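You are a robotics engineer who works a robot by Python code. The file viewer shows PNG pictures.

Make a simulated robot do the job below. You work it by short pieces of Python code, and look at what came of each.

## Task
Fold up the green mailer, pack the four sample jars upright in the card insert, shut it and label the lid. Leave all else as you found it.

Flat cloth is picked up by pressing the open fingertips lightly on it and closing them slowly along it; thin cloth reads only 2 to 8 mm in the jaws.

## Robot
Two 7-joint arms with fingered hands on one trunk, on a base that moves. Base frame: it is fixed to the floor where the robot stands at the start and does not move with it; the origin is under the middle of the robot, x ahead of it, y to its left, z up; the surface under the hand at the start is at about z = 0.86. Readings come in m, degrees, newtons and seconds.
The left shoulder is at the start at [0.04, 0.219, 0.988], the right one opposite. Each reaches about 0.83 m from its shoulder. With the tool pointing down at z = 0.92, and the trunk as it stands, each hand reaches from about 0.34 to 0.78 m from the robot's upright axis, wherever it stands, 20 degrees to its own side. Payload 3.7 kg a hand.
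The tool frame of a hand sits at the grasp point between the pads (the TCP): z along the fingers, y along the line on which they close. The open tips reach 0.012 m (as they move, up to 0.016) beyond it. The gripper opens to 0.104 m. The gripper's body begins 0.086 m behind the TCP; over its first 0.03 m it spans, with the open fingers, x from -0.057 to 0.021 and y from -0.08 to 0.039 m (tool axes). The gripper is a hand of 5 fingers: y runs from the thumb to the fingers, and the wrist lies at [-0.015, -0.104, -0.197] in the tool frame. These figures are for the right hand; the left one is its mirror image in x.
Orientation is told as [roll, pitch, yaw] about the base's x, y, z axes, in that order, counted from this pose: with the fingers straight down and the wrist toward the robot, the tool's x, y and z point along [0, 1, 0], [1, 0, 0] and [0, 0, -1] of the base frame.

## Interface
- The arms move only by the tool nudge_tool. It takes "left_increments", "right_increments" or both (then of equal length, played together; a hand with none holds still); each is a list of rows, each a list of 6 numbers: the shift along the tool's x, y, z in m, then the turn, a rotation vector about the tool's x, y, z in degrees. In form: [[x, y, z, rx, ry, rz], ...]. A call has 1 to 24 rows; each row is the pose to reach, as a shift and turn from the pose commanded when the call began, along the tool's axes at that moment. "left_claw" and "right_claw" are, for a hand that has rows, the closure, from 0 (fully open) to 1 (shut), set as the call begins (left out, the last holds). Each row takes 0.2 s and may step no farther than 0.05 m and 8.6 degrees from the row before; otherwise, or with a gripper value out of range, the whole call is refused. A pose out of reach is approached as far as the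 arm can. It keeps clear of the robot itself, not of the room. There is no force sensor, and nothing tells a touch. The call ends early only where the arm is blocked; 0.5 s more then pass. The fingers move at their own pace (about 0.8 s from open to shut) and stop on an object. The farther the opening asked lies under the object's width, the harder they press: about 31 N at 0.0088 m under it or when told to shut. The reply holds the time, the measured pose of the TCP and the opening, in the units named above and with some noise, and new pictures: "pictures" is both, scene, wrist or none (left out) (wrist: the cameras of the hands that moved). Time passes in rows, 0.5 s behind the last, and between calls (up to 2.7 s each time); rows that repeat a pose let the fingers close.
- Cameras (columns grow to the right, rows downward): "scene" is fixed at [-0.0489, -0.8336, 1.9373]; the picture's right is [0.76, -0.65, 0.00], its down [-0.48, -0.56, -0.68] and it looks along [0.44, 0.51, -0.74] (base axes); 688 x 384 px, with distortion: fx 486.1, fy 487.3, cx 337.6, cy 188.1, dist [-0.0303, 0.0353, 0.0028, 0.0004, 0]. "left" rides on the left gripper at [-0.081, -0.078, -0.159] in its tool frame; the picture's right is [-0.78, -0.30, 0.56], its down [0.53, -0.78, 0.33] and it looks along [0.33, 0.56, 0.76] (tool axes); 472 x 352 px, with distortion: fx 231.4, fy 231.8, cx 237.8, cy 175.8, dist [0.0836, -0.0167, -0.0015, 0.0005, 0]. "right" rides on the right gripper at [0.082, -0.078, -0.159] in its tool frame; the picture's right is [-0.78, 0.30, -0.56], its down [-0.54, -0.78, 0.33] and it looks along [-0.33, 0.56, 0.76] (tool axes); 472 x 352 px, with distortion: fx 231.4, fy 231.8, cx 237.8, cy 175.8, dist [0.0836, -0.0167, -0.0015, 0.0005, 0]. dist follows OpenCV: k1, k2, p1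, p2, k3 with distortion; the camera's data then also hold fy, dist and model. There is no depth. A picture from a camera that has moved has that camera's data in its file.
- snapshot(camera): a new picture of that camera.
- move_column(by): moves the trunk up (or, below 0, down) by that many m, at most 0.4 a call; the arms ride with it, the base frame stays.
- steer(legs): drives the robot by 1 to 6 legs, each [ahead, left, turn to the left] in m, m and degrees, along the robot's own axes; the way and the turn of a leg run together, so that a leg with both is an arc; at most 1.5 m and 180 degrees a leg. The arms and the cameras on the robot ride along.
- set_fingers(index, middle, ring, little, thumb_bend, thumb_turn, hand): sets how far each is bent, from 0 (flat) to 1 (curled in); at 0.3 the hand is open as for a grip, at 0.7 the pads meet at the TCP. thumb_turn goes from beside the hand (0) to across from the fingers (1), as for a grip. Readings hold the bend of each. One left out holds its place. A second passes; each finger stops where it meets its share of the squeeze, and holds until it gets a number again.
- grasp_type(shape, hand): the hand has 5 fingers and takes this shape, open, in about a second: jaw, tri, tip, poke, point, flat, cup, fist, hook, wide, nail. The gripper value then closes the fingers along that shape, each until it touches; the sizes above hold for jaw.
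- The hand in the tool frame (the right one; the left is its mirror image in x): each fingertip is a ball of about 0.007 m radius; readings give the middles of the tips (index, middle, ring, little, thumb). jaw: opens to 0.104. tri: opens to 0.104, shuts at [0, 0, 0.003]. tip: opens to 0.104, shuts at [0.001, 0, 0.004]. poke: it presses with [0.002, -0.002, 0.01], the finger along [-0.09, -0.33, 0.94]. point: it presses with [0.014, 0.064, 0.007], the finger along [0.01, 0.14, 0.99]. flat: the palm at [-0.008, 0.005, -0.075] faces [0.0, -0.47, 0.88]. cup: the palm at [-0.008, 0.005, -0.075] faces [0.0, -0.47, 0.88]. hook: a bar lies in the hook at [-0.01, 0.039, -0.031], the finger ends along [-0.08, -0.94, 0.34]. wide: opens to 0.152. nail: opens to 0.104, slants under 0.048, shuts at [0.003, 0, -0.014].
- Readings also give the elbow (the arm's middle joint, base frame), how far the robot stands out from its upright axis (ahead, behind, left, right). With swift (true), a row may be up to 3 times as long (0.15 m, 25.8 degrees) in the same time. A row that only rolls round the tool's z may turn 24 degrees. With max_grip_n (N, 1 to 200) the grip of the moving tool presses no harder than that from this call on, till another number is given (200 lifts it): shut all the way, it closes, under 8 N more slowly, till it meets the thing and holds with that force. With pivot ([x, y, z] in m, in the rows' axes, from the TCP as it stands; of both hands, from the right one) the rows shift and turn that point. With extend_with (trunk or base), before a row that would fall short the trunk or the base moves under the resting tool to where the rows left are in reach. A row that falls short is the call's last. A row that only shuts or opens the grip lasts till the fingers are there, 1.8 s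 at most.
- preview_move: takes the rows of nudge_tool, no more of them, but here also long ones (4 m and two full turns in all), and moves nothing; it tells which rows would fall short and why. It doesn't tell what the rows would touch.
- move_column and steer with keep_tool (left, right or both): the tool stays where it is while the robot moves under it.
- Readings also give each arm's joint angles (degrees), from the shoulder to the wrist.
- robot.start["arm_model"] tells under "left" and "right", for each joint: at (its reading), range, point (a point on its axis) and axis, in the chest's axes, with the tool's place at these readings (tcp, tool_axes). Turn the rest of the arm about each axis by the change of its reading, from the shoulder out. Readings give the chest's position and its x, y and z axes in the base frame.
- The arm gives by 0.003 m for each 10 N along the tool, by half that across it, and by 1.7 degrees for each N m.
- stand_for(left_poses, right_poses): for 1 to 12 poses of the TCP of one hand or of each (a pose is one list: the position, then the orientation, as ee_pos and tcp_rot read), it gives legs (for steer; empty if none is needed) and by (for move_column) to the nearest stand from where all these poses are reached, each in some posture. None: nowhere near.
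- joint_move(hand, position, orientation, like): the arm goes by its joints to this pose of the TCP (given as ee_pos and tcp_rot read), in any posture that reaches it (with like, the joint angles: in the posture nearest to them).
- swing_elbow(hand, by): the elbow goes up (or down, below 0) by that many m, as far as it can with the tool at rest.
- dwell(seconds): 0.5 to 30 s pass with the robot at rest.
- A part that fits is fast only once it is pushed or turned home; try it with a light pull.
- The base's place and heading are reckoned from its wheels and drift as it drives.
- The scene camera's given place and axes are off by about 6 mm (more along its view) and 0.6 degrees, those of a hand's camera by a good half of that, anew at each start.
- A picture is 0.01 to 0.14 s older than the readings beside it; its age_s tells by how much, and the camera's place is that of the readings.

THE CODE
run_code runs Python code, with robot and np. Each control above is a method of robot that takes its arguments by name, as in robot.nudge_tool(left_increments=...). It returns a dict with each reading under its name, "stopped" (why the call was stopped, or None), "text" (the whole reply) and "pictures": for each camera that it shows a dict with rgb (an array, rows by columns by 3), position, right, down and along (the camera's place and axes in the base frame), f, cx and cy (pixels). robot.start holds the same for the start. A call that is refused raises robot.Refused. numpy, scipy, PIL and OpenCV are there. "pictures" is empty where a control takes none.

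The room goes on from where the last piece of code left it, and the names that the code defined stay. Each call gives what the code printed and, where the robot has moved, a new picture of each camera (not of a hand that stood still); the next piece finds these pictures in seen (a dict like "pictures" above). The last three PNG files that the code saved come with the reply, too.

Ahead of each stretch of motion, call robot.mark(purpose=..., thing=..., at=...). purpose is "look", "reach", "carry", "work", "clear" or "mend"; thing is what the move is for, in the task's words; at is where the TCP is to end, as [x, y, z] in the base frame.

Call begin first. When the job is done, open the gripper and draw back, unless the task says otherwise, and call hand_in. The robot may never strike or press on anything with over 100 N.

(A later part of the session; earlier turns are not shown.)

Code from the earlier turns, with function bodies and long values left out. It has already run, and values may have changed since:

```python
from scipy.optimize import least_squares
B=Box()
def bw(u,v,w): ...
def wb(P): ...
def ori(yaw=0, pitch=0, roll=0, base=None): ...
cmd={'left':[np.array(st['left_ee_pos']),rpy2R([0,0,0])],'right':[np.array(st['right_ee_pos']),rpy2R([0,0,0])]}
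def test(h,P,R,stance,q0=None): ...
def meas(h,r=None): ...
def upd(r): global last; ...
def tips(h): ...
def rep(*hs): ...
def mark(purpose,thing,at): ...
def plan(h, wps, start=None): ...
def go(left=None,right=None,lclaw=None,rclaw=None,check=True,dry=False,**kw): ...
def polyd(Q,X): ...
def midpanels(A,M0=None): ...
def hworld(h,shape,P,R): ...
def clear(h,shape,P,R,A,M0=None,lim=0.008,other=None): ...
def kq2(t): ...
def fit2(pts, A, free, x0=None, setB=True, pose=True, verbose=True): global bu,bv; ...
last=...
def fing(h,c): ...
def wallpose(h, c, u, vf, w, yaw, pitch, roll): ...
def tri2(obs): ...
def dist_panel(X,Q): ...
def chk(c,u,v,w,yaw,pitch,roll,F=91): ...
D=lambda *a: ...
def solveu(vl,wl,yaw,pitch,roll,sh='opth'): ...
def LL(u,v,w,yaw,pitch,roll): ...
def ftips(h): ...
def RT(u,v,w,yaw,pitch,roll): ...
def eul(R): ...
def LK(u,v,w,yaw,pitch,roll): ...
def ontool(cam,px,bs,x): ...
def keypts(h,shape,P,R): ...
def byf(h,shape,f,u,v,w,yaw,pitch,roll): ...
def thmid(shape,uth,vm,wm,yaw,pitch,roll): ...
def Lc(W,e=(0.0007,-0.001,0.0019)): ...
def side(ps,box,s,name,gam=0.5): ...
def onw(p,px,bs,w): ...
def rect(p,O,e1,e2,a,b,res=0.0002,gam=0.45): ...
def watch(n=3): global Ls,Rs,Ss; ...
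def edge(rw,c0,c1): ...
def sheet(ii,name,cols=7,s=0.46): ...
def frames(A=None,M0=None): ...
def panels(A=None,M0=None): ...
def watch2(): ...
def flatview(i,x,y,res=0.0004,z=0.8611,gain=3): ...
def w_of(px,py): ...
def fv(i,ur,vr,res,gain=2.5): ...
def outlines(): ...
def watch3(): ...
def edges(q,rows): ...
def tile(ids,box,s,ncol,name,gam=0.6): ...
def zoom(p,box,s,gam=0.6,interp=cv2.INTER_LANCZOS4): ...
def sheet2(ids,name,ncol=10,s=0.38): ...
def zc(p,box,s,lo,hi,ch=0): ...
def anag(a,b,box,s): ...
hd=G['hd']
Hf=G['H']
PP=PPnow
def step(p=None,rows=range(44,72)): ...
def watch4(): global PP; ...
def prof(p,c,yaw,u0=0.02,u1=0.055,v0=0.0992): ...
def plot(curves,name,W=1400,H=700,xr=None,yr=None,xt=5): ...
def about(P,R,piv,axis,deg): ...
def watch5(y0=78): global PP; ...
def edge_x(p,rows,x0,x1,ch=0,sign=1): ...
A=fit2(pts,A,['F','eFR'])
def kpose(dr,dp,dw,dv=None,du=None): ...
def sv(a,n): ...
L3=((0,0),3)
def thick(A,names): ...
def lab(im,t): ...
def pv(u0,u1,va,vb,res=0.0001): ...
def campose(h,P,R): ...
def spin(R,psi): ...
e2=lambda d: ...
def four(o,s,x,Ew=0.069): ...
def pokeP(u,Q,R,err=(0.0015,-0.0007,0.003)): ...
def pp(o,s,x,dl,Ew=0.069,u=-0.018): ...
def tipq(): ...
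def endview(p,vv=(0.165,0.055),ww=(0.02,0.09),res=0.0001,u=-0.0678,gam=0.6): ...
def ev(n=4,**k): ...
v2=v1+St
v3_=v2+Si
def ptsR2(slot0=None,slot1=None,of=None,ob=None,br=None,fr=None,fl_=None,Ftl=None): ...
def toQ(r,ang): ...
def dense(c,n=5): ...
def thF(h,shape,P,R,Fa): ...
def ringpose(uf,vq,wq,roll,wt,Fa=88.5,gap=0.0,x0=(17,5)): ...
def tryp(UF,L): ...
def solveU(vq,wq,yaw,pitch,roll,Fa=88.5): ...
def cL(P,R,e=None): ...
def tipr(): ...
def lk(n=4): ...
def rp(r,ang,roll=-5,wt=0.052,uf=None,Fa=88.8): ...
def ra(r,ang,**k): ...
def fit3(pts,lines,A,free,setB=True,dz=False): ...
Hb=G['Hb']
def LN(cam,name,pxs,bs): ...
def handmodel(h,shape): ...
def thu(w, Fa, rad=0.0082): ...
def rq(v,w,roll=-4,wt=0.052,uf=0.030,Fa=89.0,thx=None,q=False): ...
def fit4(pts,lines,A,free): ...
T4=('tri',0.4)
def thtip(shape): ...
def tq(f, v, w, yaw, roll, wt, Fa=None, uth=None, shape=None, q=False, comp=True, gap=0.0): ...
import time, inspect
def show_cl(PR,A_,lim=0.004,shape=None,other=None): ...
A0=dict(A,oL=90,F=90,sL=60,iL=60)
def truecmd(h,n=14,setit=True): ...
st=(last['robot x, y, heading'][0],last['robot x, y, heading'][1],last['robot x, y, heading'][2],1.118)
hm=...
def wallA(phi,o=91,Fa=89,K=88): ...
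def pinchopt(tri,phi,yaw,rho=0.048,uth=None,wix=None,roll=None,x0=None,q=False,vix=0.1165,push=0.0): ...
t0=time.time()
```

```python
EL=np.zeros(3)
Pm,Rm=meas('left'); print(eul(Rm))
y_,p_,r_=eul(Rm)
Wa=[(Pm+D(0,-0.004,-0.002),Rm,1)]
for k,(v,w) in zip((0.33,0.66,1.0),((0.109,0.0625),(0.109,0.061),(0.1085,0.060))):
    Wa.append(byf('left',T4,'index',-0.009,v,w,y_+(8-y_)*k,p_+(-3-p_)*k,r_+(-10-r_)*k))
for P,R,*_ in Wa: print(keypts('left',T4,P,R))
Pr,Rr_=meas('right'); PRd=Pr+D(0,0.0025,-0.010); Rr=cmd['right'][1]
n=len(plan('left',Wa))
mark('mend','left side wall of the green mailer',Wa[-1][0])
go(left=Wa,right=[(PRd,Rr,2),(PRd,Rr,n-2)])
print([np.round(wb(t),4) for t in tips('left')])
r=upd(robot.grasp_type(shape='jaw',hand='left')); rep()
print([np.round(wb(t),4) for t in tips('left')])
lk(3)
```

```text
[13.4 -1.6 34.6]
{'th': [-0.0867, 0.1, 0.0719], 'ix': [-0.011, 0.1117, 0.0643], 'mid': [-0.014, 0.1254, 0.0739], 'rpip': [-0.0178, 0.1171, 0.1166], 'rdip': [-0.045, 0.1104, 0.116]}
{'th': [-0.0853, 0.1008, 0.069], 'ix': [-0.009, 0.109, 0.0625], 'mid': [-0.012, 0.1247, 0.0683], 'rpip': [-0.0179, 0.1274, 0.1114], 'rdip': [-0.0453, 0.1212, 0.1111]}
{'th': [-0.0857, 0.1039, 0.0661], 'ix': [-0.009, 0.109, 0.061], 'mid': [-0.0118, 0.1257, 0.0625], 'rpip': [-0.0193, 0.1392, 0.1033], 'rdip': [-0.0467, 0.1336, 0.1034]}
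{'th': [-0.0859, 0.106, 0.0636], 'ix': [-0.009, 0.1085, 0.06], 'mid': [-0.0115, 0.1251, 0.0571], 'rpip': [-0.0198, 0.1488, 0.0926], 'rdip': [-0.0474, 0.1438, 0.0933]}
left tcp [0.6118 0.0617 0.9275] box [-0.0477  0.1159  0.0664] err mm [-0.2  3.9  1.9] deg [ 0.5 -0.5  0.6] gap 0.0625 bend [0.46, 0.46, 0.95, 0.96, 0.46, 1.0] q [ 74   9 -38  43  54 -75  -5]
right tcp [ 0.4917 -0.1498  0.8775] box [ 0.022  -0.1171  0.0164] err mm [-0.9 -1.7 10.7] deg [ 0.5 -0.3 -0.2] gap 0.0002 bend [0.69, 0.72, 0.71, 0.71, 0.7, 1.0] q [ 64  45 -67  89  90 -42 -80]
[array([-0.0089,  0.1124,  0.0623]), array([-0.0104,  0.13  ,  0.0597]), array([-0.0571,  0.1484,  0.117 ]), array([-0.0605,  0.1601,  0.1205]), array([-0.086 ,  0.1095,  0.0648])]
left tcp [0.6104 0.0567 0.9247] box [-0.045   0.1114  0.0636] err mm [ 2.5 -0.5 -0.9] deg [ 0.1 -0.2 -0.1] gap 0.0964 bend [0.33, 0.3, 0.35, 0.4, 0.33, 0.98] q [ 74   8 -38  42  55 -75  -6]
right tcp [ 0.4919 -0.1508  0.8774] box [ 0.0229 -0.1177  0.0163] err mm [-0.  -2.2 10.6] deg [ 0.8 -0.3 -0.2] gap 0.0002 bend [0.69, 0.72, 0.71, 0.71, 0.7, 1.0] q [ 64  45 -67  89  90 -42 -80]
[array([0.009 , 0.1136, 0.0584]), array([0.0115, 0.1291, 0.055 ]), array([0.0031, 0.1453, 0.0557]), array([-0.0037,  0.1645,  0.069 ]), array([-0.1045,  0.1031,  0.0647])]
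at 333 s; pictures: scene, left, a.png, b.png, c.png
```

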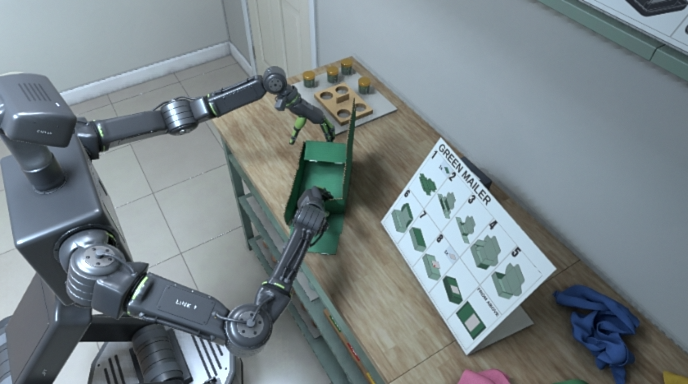

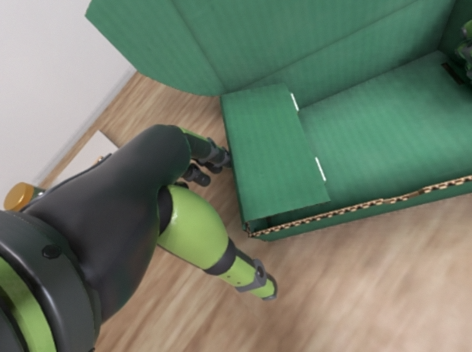

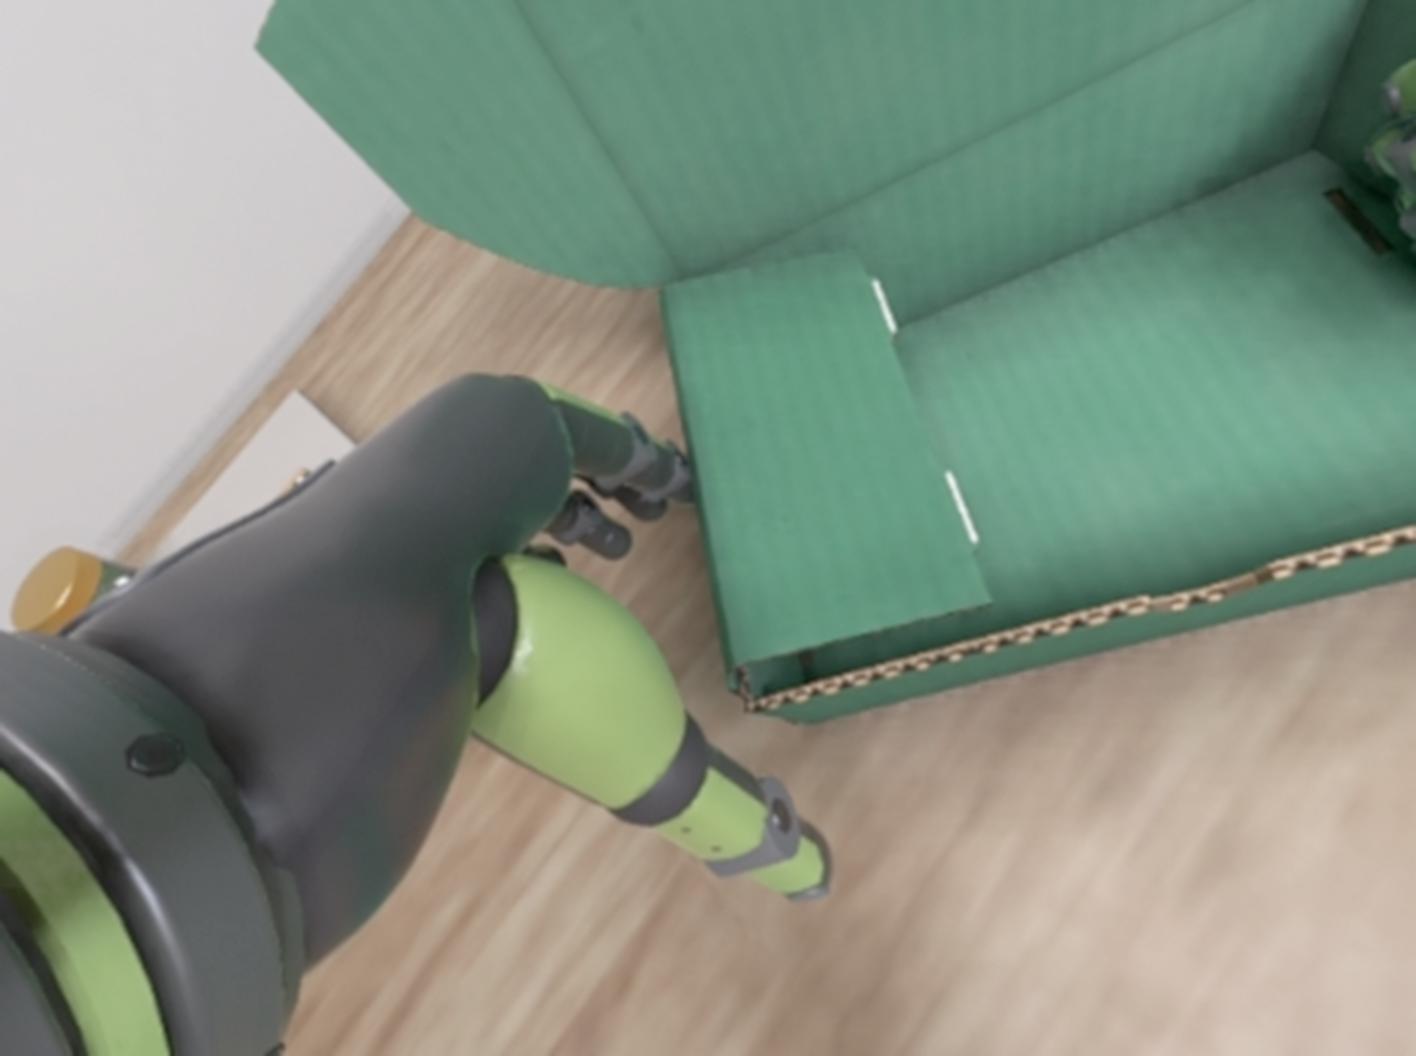

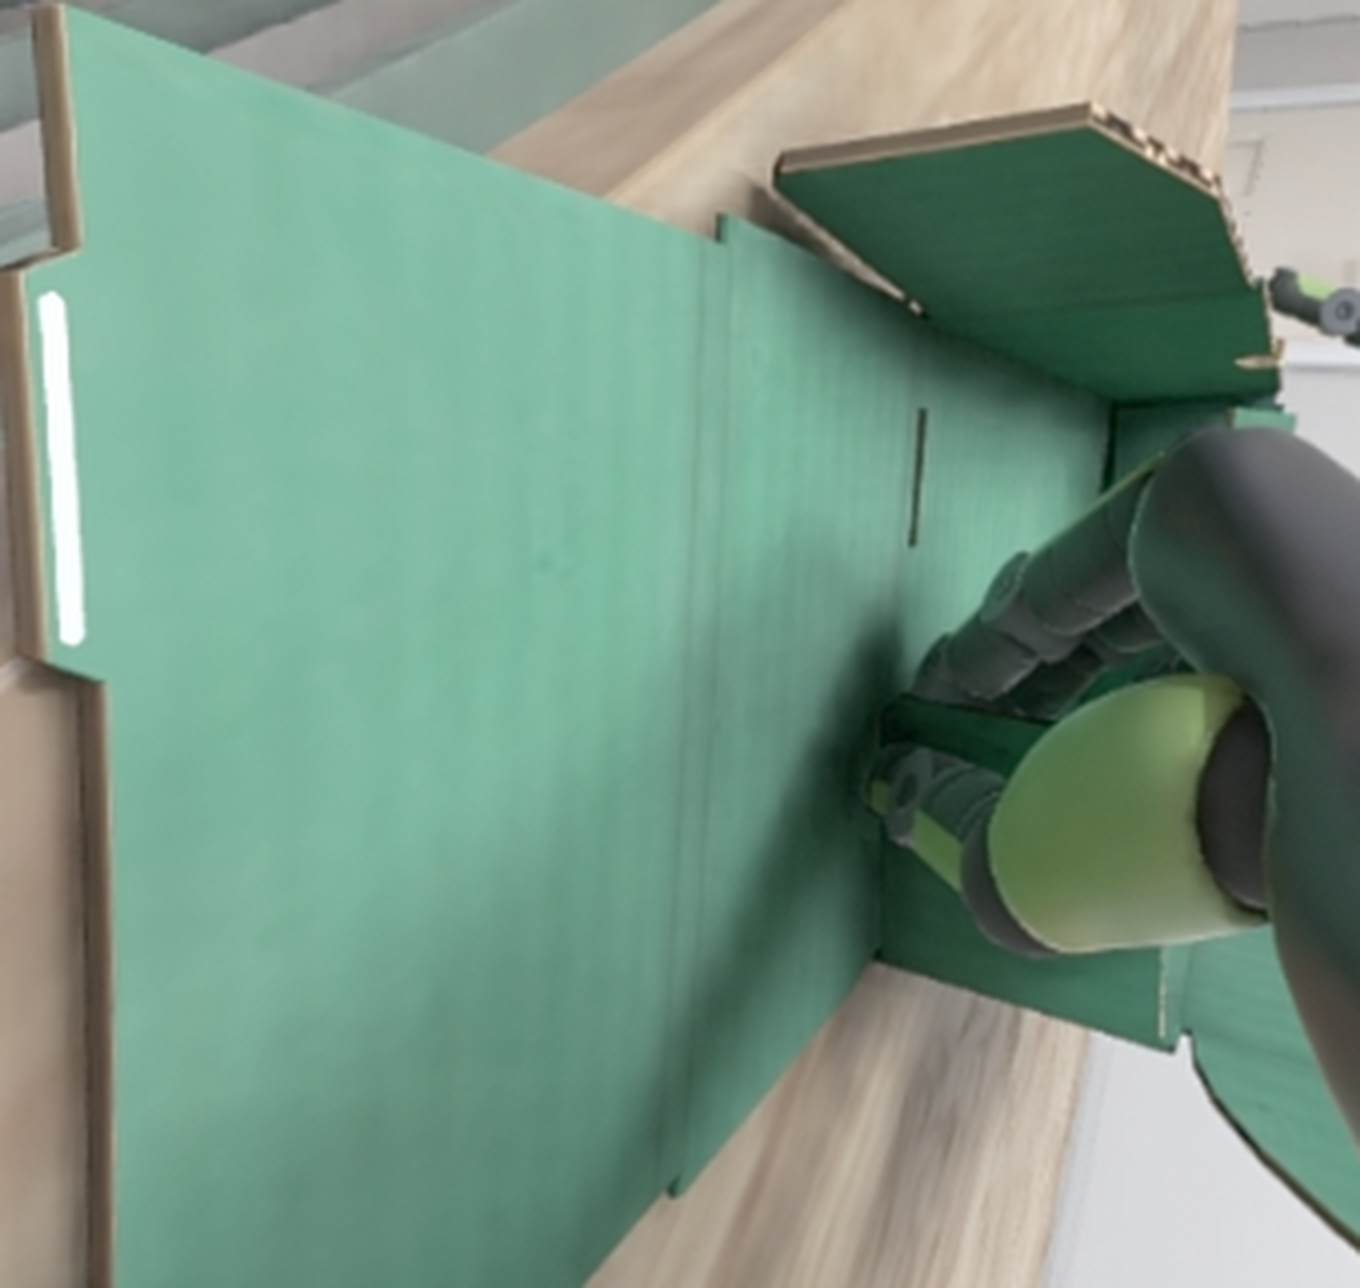

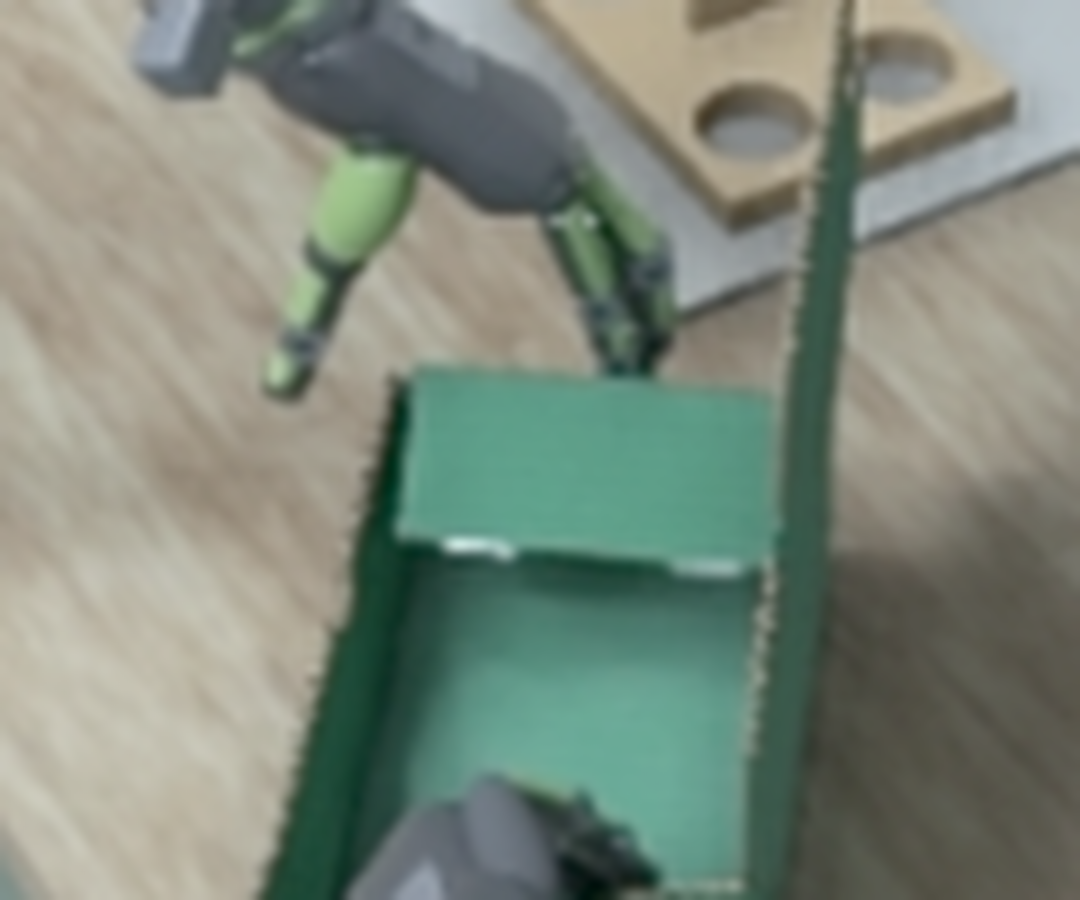

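```python
ZL=((210,70),7)
sv(zoom(PP['left'],(210,70,400,250),7,0.6),'a.png')
ptsL=[('left','iL',0.0652,v3_,-0.003,(858,252),L3),('left','iL',0.0678,v2,-0.003,(668,290),L3),('left','iL',-0.0678,v2,-0.003,(740,663),L3),('left','iL',-0.0652,v3_,-0.003,(990,602),L3),
      ('left','F',-hd-Hf,0.1037,-0.0015,(751,707),L3),('left','F',-hd-Hf,-0.011,-0.0015,(1272,570),L3),('left','F',-hd-Hf,0.011,-0.0015,(1148,601),L3),
      ('left','lid',hd+Hb,0.0965,0,(682,278),L3),('left','base',0.053,-0.101,0,(1331,192),L3),('left','base',0.023,-0.101,0,(1386,250),L3),('left','base',hd-0.0015,-0.1022,0,(1312,151),L3)]
lines=[LN('left','Kbot',[(910,326),(1290,160)],L3),LN('left','Ktop',[(800,228),(1240,8)],L3),LN('left','Ftop',[(900,667),(1400,537)],L3),LN('left','Fbot_out',[(850,716),(1400,585)],L3)]
c0,y0=B.c.copy(),B.yaw
A2=fit4(ptsL,lines,dict(A0,sL=46),['F','K','oL','iL']); cL_,yL_=B.c.copy(),B.yaw; B.c,B.yaw=c0.copy(),y0; print(wb(cL_))
```

```text
d [ 2.5 -2.7] -1.91 dz 1.9 {'F': 84.3, 'K': 88.0, 'oL': 90.0, 'iL': 61.7} res [0.3 1.1 0.2 0.9 0.5 0.6 0.2 2.3 1.6 0.9 1.5] [-0.1  0.2 -0.4 -1.1 -0.1  0.1 -0.1 -0.5] B [ 0.5636 -0.0556  0.863 ] -48.14
[ 0.00369612 -0.00010986  0.        ]
at 333 s; pictures: a.png
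```

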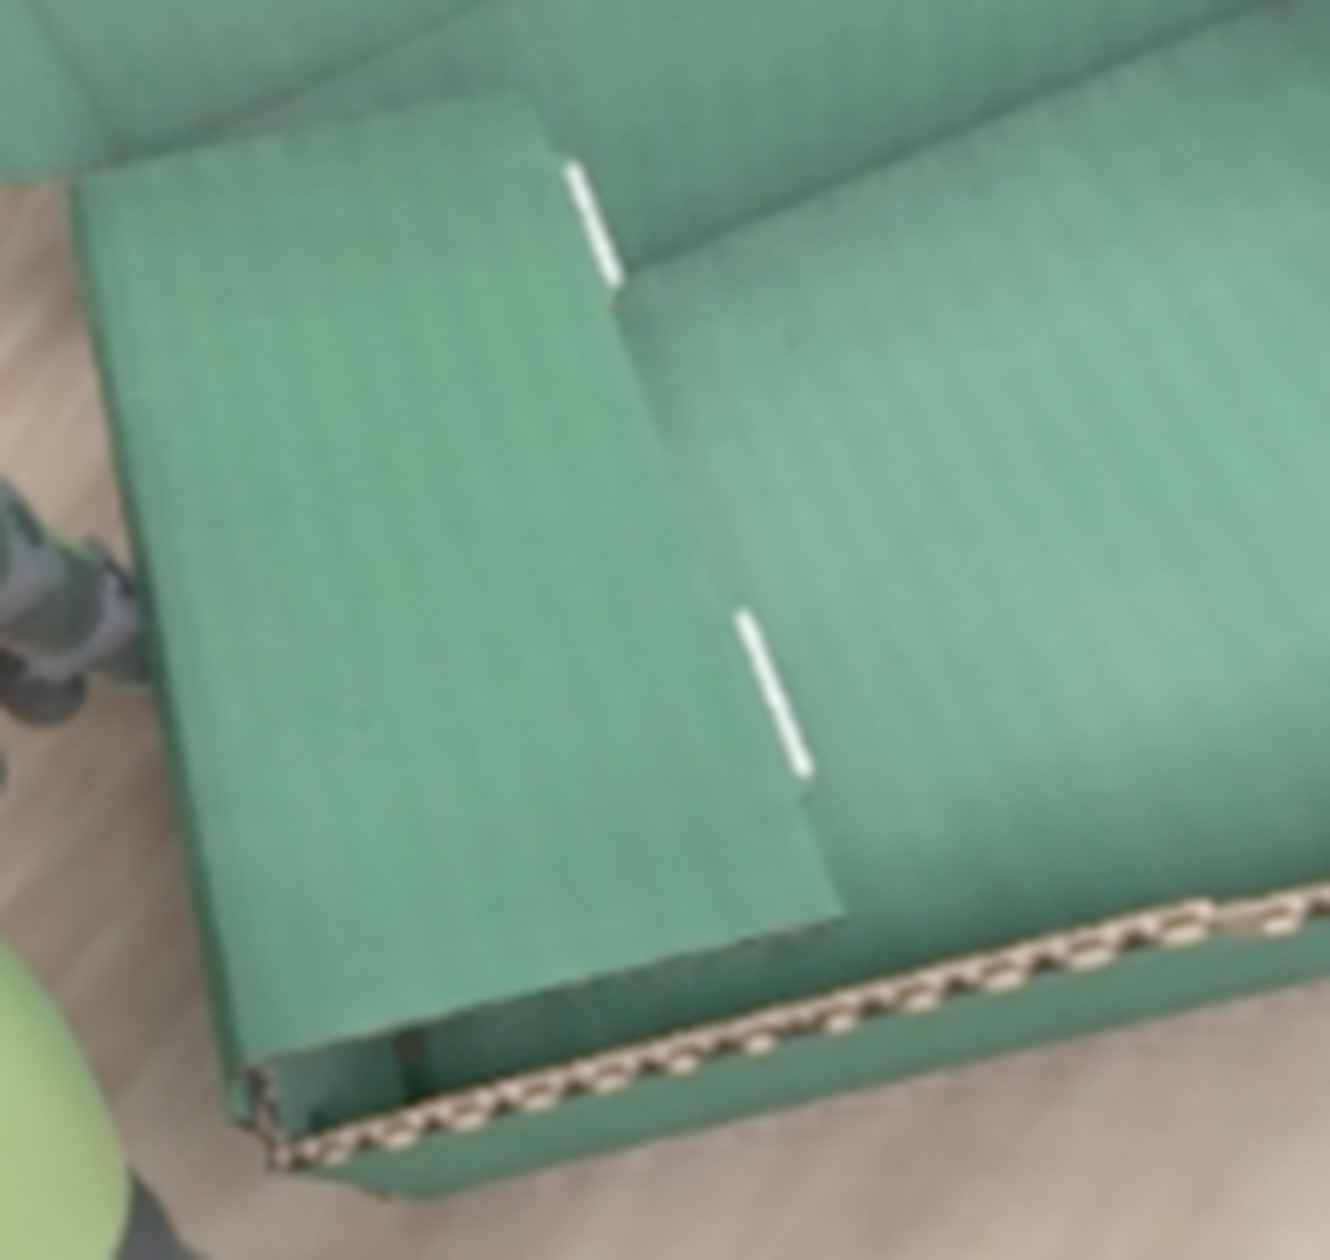

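```python
B.c,B.yaw=cL_.copy(),yL_
EL=np.array([0.002,-0.0005,-0.0005])
print([np.round(wb(t),4) for t in tips('left')], eul(meas('left')[1]))
def ixp(c,u,v,w,yaw,roll,wt,q=False):
    TX=handmodel('left',c)['thumb'][-1,:3]
    def mk(p): return byf('left',c,'index',u,v,w,yaw,p,roll)
    p=least_squares(lambda p:[(wb(mk(p[0])[0]+mk(p[0])[1]@TX)[2]-wt)*1000],[0.0]).x[0]
    P,R=mk(p)
    if not q:
        k=keypts('left',c,P,R); print('yaw',yaw,'pitch %.1f'%p,'th',k['th'],'mid',k['mid'],'thF %.4f'%thF('left',c,P,R,89)[0],'cam',np.round(campose('left',P,R),3))
    return cL(P,R)
Aw=wallA(18,o=90.5)
C1=[ixp(0.0,0.0035,0.1125,0.059,25,-12,0.062),ixp(0.0,0.001,0.1125,0.059,42,-15,0.061),ixp(0.0,0.000,0.1125,0.059,49,-16,0.061),
    ixp(0.0,0.000,0.1075,0.059,49,-16,0.061),ixp(0.0,0.000,0.1075,0.059,48,-20,0.080),ixp(0.0,-0.003,0.1075,0.059,72,-20,0.080)]
for PR in C1: show_cl(PR,Aw,lim=0.008,shape=0.0)
go(left=C1,dry=True);
```

```text
[array([0.0015, 0.1138, 0.0584]), array([0.0035, 0.1294, 0.055 ]), array([-0.0054,  0.1453,  0.0557]), array([-0.0129,  0.1642,  0.069 ]), array([-0.1115,  0.0996,  0.0647])] [ 9.8 -2.8 -9.9]
yaw 25 pitch -1.6 th [-0.1069, 0.0677, 0.062] mid [-0.0036, 0.1274, 0.055] thF 0.0241 cam [-0.1    0.021  0.239]
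yaw 42 pitch -1.2 th [-0.0915, 0.0374, 0.061] mid [-0.01, 0.1245, 0.0541] thF 0.0096 cam [-0.078  0.001  0.24 ]
yaw 49 pitch -1.3 th [-0.0826, 0.0267, 0.061] mid [-0.0123, 0.123, 0.0538] thF 0.0011 cam [-0.067 -0.005  0.24 ]
yaw 49 pitch -1.3 th [-0.0826, 0.0217, 0.061] mid [-0.0123, 0.118, 0.0538] thF 0.0011 cam [-0.067 -0.01   0.24 ]
yaw 48 pitch -10.7 th [-0.0828, 0.0245, 0.08] mid [-0.0125, 0.1172, 0.0528] thF 0.0085 cam [-0.057  0.023  0.261]
yaw 72 pitch -10.7 th [-0.0449, -0.0021, 0.08] mid [-0.0184, 0.1113, 0.0528] thF 0.0211 cam [-0.021  0.007  0.261]
    [(-8, 'index9', 'sL'), (-7, 'index9', 'iL'), (-5, 'index10', 'oL'), (-3, 'index11', 'eFL'), (1, 'middle11', 'oL'), (3, 'middle10', 'sL'), (4, 'middle11', 'eFL'), (7, 'thumb15', 'F')]
    [(-9, 'index9', 'iL'), (-7, 'index9', 'sL'), (-7, 'middle11', 'oL'), (-5, 'thumb15', 'F'), (-4, 'middle11', 'eFL'), (-3, 'middle9', 'sL'), (-2, 'index9', 'oL'), (1, 'index11', 'eFL'), (2, 'middle9', 'iL'), (3, 'thumb15', 'iL'), (7, 'ring8', 'iL'), (7, 'ring8', 'sL')]
    [(-9, 'index9', 'iL'), (-8, 'middle10', 'oL'), (-7, 'middle11', 'eFL'), (-7, 'thumb14', 'F'), (-6, 'index9', 'sL'), (-6, 'middle9', 'sL'), (0, 'index9', 'oL'), (0, 'middle8', 'iL'), (1, 'thumb15', 'iL'), (3, 'index11', 'eFL'), (7, 'ring7', 'iL'), (7, 'ring7', 'sL')]
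    [(-7, 'index9', 'iL'), (-7, 'middle10', 'eFL'), (-7, 'middle9', 'oL'), (-7, 'middle9', 'sL'), (-7, 'thumb14', 'F'), (-5, 'middle8', 'iL'), (-2, 'index8', 'sL'), (3, 'thumb15', 'iL'), (4, 'index9', 'oL'), (6, 'ring6', 'iL'), (6, 'ring6', 'sL'), (7, 'index11', 'eFL')]
    [(-9, 'index10', 'iL'), (-9, 'middle9', 'sL'), (-8, 'middle9', 'oL'), (-6, 'middle10', 'eFL'), (-4, 'middle9', 'iL'), (-3, 'index9', 'sL'), (3, 'index9', 'oL'), (3, 'thumb15', 'F'), (8, 'index11', 'eFL')]
    [(-8, 'middle8', 'iL'), (-7, 'index10', 'iL'), (-6, 'middle8', 'sL'), (0, 'middle8', 'oL'), (1, 'index8', 'sL'), (1, 'middle9', 'eFL'), (7, 'index9', 'oL'), (8, 'ring4', 'iL'), (8, 'ring4', 'sL')]
14 rows every row is in reach
left fingertips at the last pose, as now bent (base frame): [[0.639, 0.021, 0.923], [0.633, 0.034, 0.916], [0.622, 0.048, 0.914], [0.615, 0.067, 0.926], [0.531, -0.021, 0.943]]
at 333 s; pictures: scene
```

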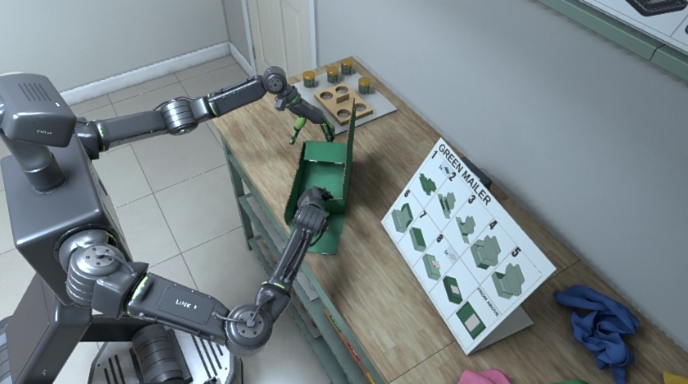

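```python
def show_cl(PR,A_,shape,lim=0.004,other=None):
    P,R=PR[:2]; print('   ',clear('left',shape,P+D(*EL),R,A_,lim=lim,other=other))
oth=hworld('right',1.0,*meas('right'))
for PR in C1: show_cl(PR,Aw,0.0,lim=0.008,other=oth)
hm=handmodel('left',0.0); print(np.round(hm['index'][[0,4,8,11]],4), np.round(hm['thumb'][[8,11,13,15]],4)); print(last['left_fingertips'])
```

```text
[(-3, 'index11', 'oL'), (-2, 'index10', 'sL'), (2, 'index11', 'eKL'), (3, 'index9', 'iL'), (5, 'index11', 'eFL')]
    [(-3, 'index11', 'oL'), (-2, 'index10', 'sL'), (3, 'index11', 'eKL'), (3, 'index9', 'iL'), (4, 'index11', 'eFL')]
    [(-3, 'index11', 'oL'), (-2, 'index10', 'sL'), (2, 'index9', 'iL'), (2, 'thumb14', 'F'), (3, 'index11', 'eKL'), (4, 'index11', 'eFL'), (7, 'middle11', 'oL')]
    [(-8, 'index11', 'oL'), (-6, 'index10', 'sL'), (-2, 'index9', 'iL'), (1, 'index11', 'eKL'), (2, 'index11', 'eFL'), (2, 'middle11', 'oL'), (2, 'thumb14', 'F'), (4, 'middle9', 'sL'), (5, 'middle11', 'eFL')]
    [(-8, 'index11', 'oL'), (-6, 'index10', 'sL'), (-1, 'index9', 'iL'), (1, 'index11', 'eKL'), (1, 'middle11', 'oL'), (2, 'index11', 'eFL'), (4, 'middle11', 'eFL'), (5, 'middle9', 'sL')]
    [(-8, 'index11', 'oL'), (-6, 'index10', 'sL'), (-5, 'middle11', 'oL'), (-2, 'index9', 'iL'), (-2, 'middle11', 'eFL'), (-2, 'middle8', 'sL'), (0, 'index11', 'eFL'), (0, 'ring11', 'oL'), (3, 'index11', 'eKL'), (3, 'middle7', 'iL'), (3, 'ring11', 'eFL'), (3, 'ring8', 'sL'), (7, 'ring7', 'iL'), (8, 'little11', 'oL')]
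[[-0.007   0.033  -0.068   0.0105]
 [-0.006   0.052  -0.034   0.009 ]
 [-0.006   0.058  -0.011   0.008 ]
 [-0.006   0.059   0.005   0.0072]] [[-0.001  -0.046  -0.046   0.011 ]
 [-0.0002 -0.0543 -0.022   0.0095]
 [-0.     -0.058  -0.008   0.0084]
 [-0.     -0.06    0.004   0.0072]]
[[-0.0048, 0.054, 0.0034], [0.0105, 0.0588, 0.004], [0.0274, 0.0527, 0.0006], [0.0448, 0.0479, -0.0157], [0.0003, -0.06, 0.0018]]
at 333 s; pictures: none, as the robot has not moved
```

```python
C1=[ixp(0.0,0.0045,0.1130,0.059,25,-12,0.062),ixp(0.0,0.002,0.1140,0.059,42,-15,0.061),(*ixp(0.0,0.001,0.1140,0.059,50.5,-16,0.061),2),
    (*ixp(0.0,0.001,0.109,0.059,50.5,-16,0.061),2),ixp(0.0,0.001,0.109,0.059,49.5,-20,0.080),ixp(0.0,-0.002,0.110,0.059,72,-20,0.080)]
mark('work','inner left wall of the green mailer',C1[-1][0])
go(left=C1); rep('right')
print([np.round(wb(t),4) for t in tips('left')])
lk(3)
```

```text
yaw 25 pitch -1.6 th [-0.1059, 0.0682, 0.062] mid [-0.0026, 0.1279, 0.055] thF 0.0231 cam [-0.099  0.022  0.239]
yaw 42 pitch -1.2 th [-0.0905, 0.0389, 0.061] mid [-0.009, 0.126, 0.0541] thF 0.0086 cam [-0.077  0.003  0.24 ]
yaw 50.5 pitch -1.3 th [-0.0793, 0.026, 0.061] mid [-0.0116, 0.1242, 0.0538] thF -0.0022 cam [-0.063 -0.006  0.24 ]
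yaw 50.5 pitch -1.3 th [-0.0793, 0.021, 0.061] mid [-0.0116, 0.1192, 0.0538] thF -0.0022 cam [-0.063 -0.011  0.24 ]
yaw 49.5 pitch -10.7 th [-0.0796, 0.0238, 0.08] mid [-0.0118, 0.1184, 0.0528] thF 0.0067 cam [-0.054  0.023  0.261]
yaw 72 pitch -10.7 th [-0.0439, 0.0004, 0.08] mid [-0.0174, 0.1138, 0.0528] thF 0.0220 cam [-0.02   0.009  0.261]
left tcp [0.5912 0.0079 0.9359] box [-0.0289  0.063   0.0748] err mm [-0.1  4.9  1.7] deg [ 0.3 -0.3  1. ] gap 0.0958 bend [0.34, 0.3, 0.3, 0.31, 0.33, 0.97] q [ 69   1 -40  59  22 -90  75]
right tcp [ 0.4924 -0.1507  0.8773] box [ 0.0233 -0.1164  0.0162] err mm [ 0.3 -1.8 10.5] deg [ 0.8 -0.2 -0.2] gap 0.0002 bend [0.69, 0.72, 0.71, 0.71, 0.7, 1.0] q [ 64  45 -66  89  90 -42 -80]
[array([-0.0061,  0.1108,  0.0642]), array([-0.0204,  0.1195,  0.057 ]), array([-0.037 ,  0.1251,  0.0545]), array([-0.0574,  0.1299,  0.0677]), array([-0.046 ,  0.0061,  0.0838])]
at 338 s; pictures: scene, left, a.png, b.png, c.png
```

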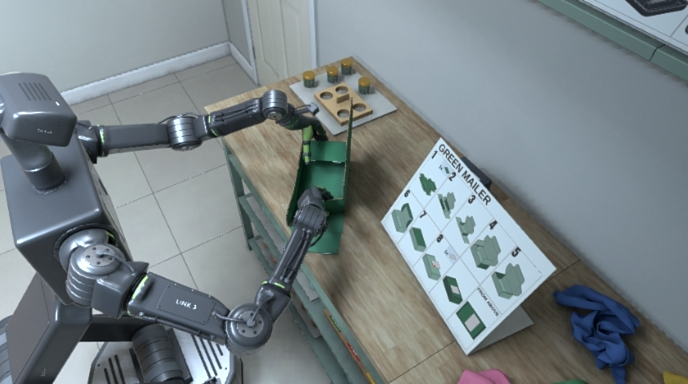

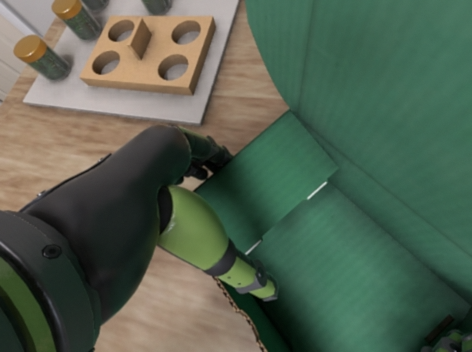

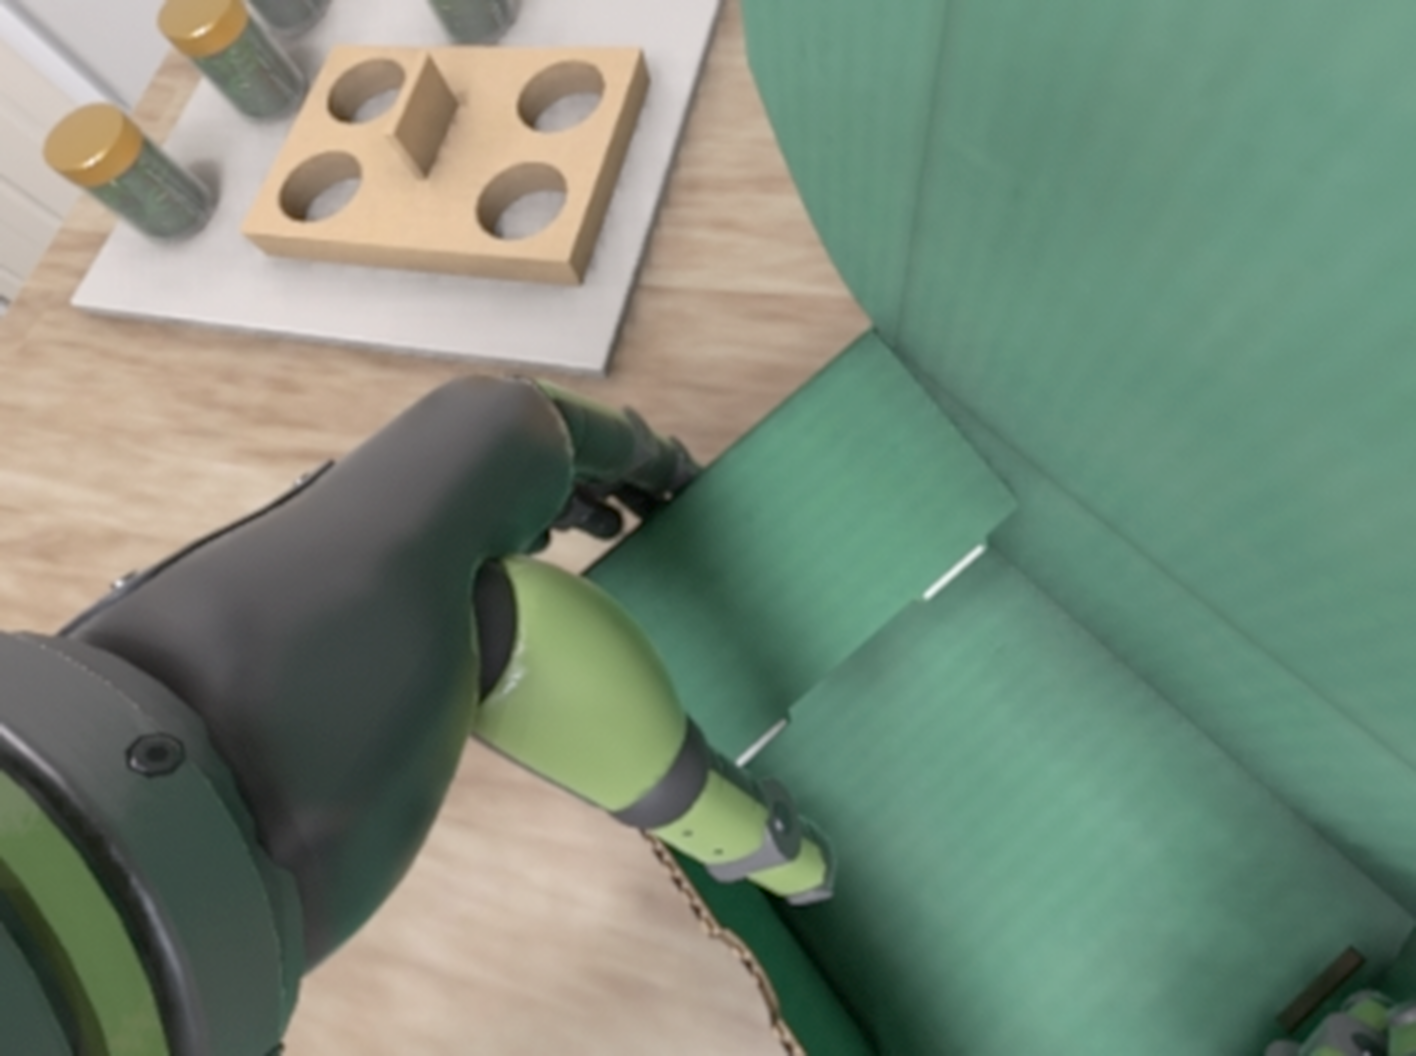

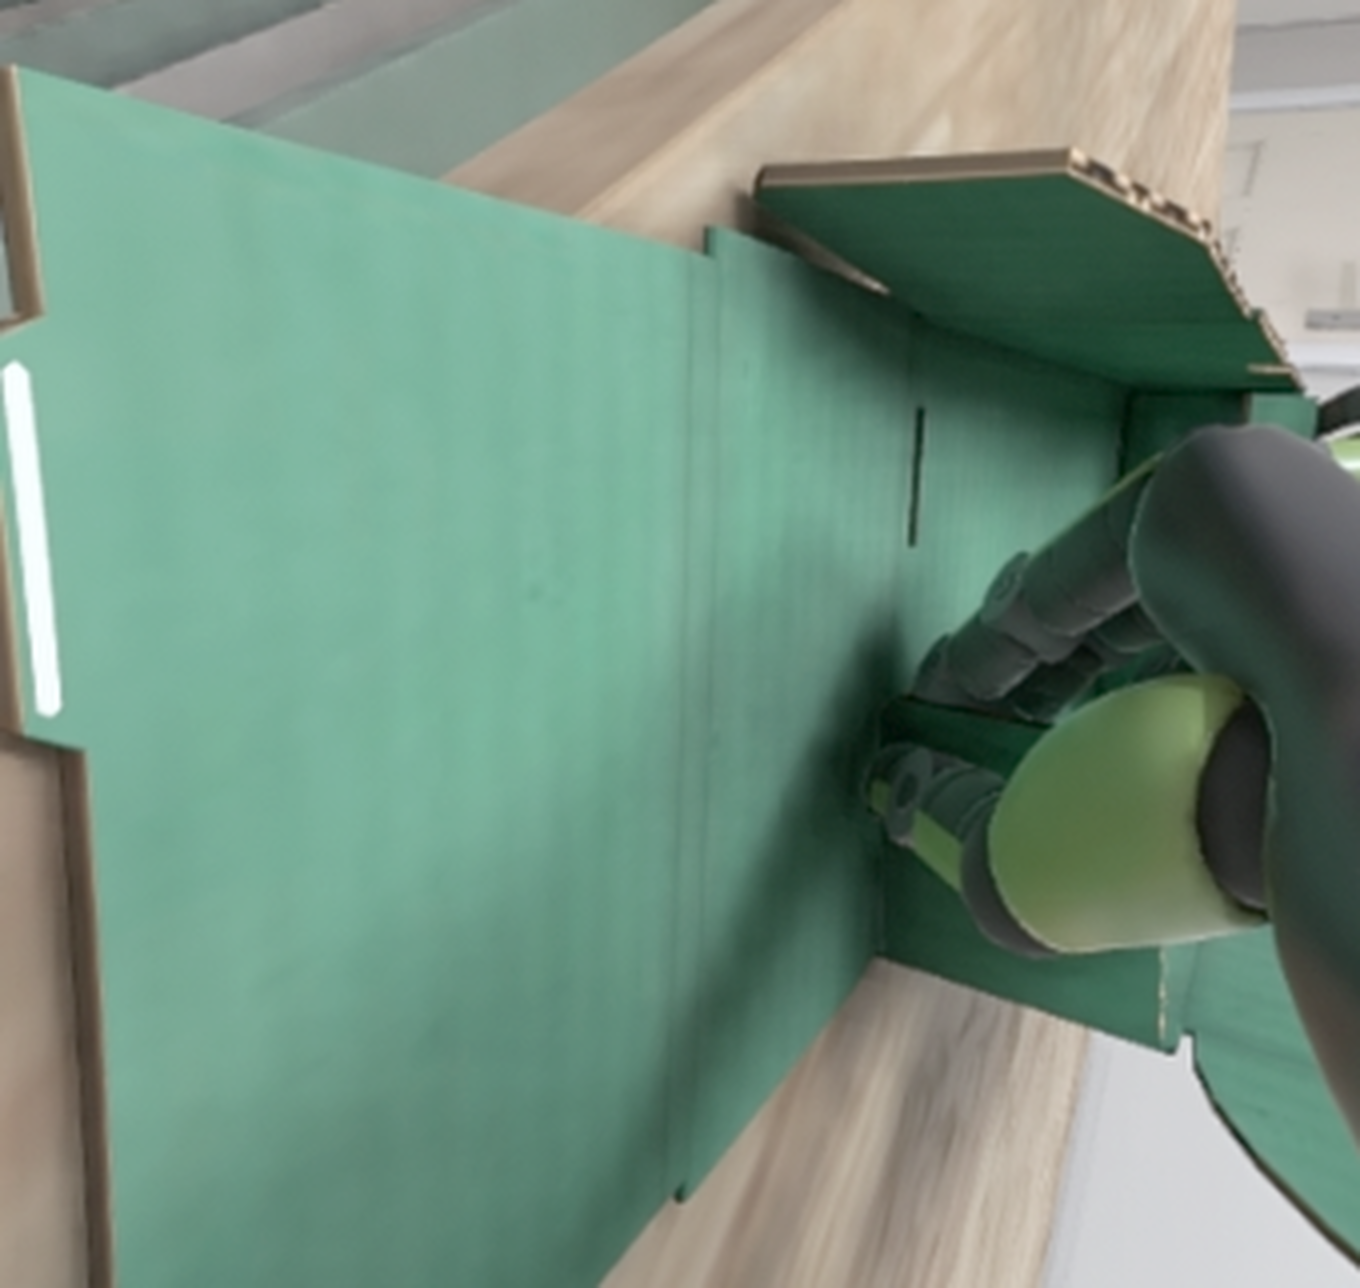

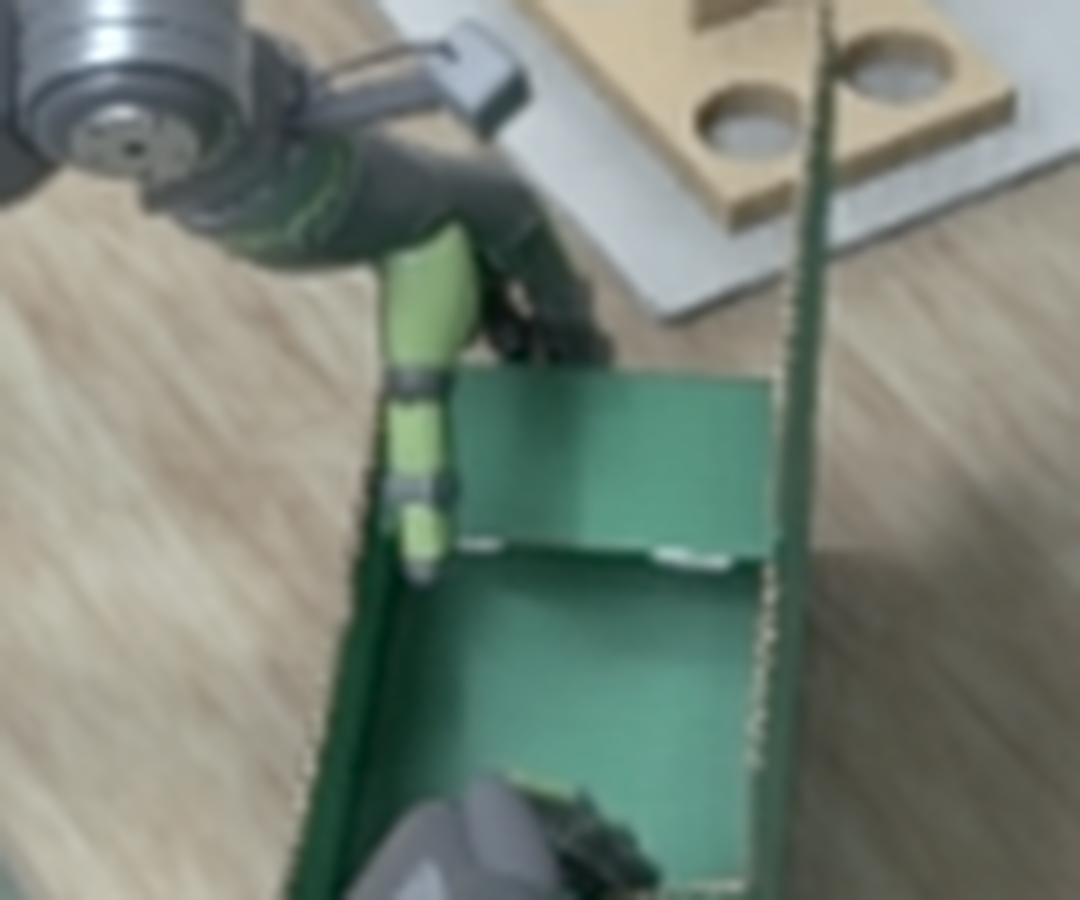

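```python
def thw(phi,rho=0.052,off=0.009):
    A_=wallA(phi); M=frames(A_)['iL']; return wb((M@np.array([0,v2+rho,-0.0015-off,1]))[:3])[1:]
for ph in (20,35,45,55,65,80,90): print(ph,np.round(thw(ph),4),{k:round(wallA(ph)[k]) for k in ('sL','iL')})
def ixq(c,u,v,w,yaw,roll,wt,phi=None):
    PR=ixp(c,u,v,w,yaw,roll,wt); 
    if phi is not None:
        P,R=PR; t=wb(hworld('left',c,P+D(*EL),R)['thumb'][-1,:3])
        f=lambda ph:(np.linalg.inv(frames(wallA(ph))['iL'])@np.r_[bw(*t),1])[:3]
        ph=least_squares(lambda x:[(f(x[0])[2]+0.0105)*1000],[phi]).x[0]; print('    slope %.0f rho %.3f'%(ph,f(ph)[1]-v2)); show_cl(PR,wallA(max(ph,18)),c,lim=0.003,other=oth)
    return PR
CA=[ixq(0.22,-0.002,0.111,0.054,72,-18,0.069)]
CB=[ixq(0.45,-0.002,0.111,0.051,72,-16,0.064,20),ixq(0.45,-0.002,0.111,0.046,72,-14,0.048,30)]
CC=[ixq(0.66,-0.002,0.111,0.042,72,-12,0.036,50),ixq(0.66,-0.002,0.111,0.036,72,-10,0.025,60)]
CD=[ixq(0.80,-0.002,0.113,0.028,72,-10,0.018,80)]
go(left=CA+CB+CC+CD,dry=True);
```

```text
20 [0.05   0.0619] {'sL': 43, 'iL': 66}
35 [0.0531 0.0474] {'sL': 58, 'iL': 66}
45 [0.0573 0.0387] {'sL': 66, 'iL': 68}
55 [0.063  0.0311] {'sL': 71, 'iL': 73}
65 [0.0699 0.0246] {'sL': 76, 'iL': 78}
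80 [0.0821 0.0175] {'sL': 84, 'iL': 86}
90 [0.0909 0.0145] {'sL': 88, 'iL': 90}
yaw 72 pitch -9.6 th [-0.0369, 0.023, 0.069] mid [-0.0175, 0.115, 0.0484] thF 0.0245 cam [-0.011  0.015  0.252]
yaw 72 pitch -11.1 th [-0.0294, 0.0462, 0.064] mid [-0.0177, 0.1151, 0.0459] thF -0.0520 cam [-0.     0.03   0.249]
    slope 17 rho 0.056
    [(-4, 'index11', 'oL'), (-2, 'index11', 'eFL'), (-1, 'middle11', 'oL'), (0, 'index11', 'eKL'), (2, 'index9', 'sL'), (2, 'middle11', 'eFL'), (2, 'thumb15', 'iL')]
yaw 72 pitch -2.0 th [-0.0298, 0.0451, 0.048] mid [-0.0176, 0.1159, 0.0414] thF -0.0514 cam [-0.004 -0.001  0.228]
    slope 30 rho 0.060
    [(-5, 'index11', 'oL'), (-2, 'index11', 'eFL'), (0, 'index11', 'eKL'), (0, 'middle11', 'oL'), (0, 'thumb15', 'iL'), (2, 'index7', 'sL'), (3, 'middle11', 'eFL')]
yaw 72 pitch 6.7 th [-0.0228, 0.0666, 0.036] mid [-0.0176, 0.1166, 0.038] thF -0.0581 cam [-0.003 -0.017  0.206]
    slope 55 rho 0.046
    [(-5, 'index11', 'oL'), (-2, 'index11', 'eFL'), (0, 'index11', 'eKL'), (0, 'thumb15', 'iL'), (1, 'middle11', 'oL'), (2, 'index7', 'sL')]
yaw 72 pitch 12.9 th [-0.0226, 0.0674, 0.025] mid [-0.0176, 0.1169, 0.0326] thF -0.0582 cam [-0.002 -0.035  0.185]
    slope 62 rho 0.053
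    [(-5, 'index11', 'oL'), (-2, 'index11', 'eFL'), (0, 'index11', 'eKL'), (0, 'index6', 'sL'), (0, 'thumb15', 'iL'), (1, 'middle11', 'oL')]
yaw 72 pitch 16.9 th [-0.0179, 0.0838, 0.018] mid [-0.0175, 0.1191, 0.0247] thF -0.0627 cam [-0.003 -0.036  0.169]
    slope 82 rho 0.051
    [(-3, 'index11', 'oL'), (0, 'index11', 'eFL'), (0, 'thumb15', 'iL'), (1, 'index11', 'eKL')]
8 rows every row is in reach
left fingertips at the last pose, as now bent (base frame): [[0.678, 0.038, 0.903], [0.676, 0.055, 0.902], [0.67, 0.071, 0.903], [0.654, 0.084, 0.917], [0.575, -0.001, 0.871]]
at 340 s; pictures: scene
```

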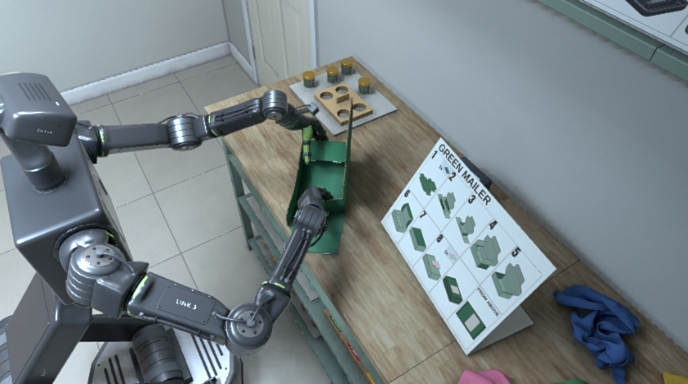

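```python
CB=[ixq(0.5,-0.002,0.1115,0.051,72,-16,0.066,20),ixq(0.5,-0.002,0.1115,0.046,72,-14,0.046,35)]
mark('work','inner left wall of the green mailer',CB[-1][0])
go(left=[(*CA[0],1)],lclaw=0.24); print([np.round(wb(t),4) for t in tips('left')])
go(left=CB,lclaw=0.5); print([np.round(wb(t),4) for t in tips('left')]); rep('right')
lk(3)
```

```text
yaw 72 pitch -13.7 th [-0.0276, 0.0522, 0.066] mid [-0.0178, 0.1153, 0.046] thF 0.0325 cam [0.003 0.042 0.251]
    slope 17 rho 0.049
    [(-4, 'index11', 'oL'), (-2, 'index11', 'eFL'), (0, 'middle11', 'oL'), (1, 'index11', 'eKL'), (2, 'middle11', 'eFL'), (2, 'thumb15', 'iL')]
yaw 72 pitch -0.4 th [-0.0282, 0.0506, 0.046] mid [-0.0176, 0.1165, 0.0414] thF -0.0530 cam [-0.004 -0.003  0.225]
    slope 35 rho 0.055
    [(-4, 'index11', 'oL'), (-2, 'index11', 'eFL'), (0, 'thumb15', 'iL'), (1, 'index11', 'eKL'), (1, 'middle11', 'oL'), (2, 'index7', 'sL')]
left tcp [0.5997 0.0087 0.9272] box [-0.0238  0.0699  0.0661] err mm [ 1.5 -0.1  0.5] deg [ 0.2 -0.1  0.1] gap 0.0881 bend [0.33, 0.37, 0.39, 0.43, 0.38, 0.98] q [ 70   0 -41  55  22 -88  73]
[array([-0.0007,  0.1178,  0.0556]), array([-0.0173,  0.118 ,  0.051 ]), array([-0.0343,  0.1204,  0.0501]), array([-0.0514,  0.1252,  0.0583]), array([-0.0372,  0.0236,  0.0716])]
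left tcp [0.611  0.0136 0.913 ] box [-0.0199  0.0815  0.0519] err mm [ 1.1 -1.8  0.8] deg [-0.   0.2 -0.4] gap 0.0811 bend [0.38, 0.42, 0.42, 0.44, 0.39, 0.98] q [ 71   1 -50  54  18 -84  75]
[array([0.0025, 0.1241, 0.0477]), array([-0.0153,  0.1259,  0.0458]), array([-0.0303,  0.1313,  0.0458]), array([-0.0482,  0.1348,  0.0531]), array([-0.0323,  0.0391,  0.0487])]
right tcp [ 0.4922 -0.1504  0.8767] box [ 0.023  -0.1164  0.0156] err mm [-0.  -1.7  9.9] deg [ 0.8 -0.2 -0.1] gap 0.0002 bend [0.69, 0.71, 0.71, 0.71, 0.7, 1.0] q [ 64  45 -67  89  90 -42 -80]
at 343 s; pictures: scene, left, a.png, b.png, c.png
```

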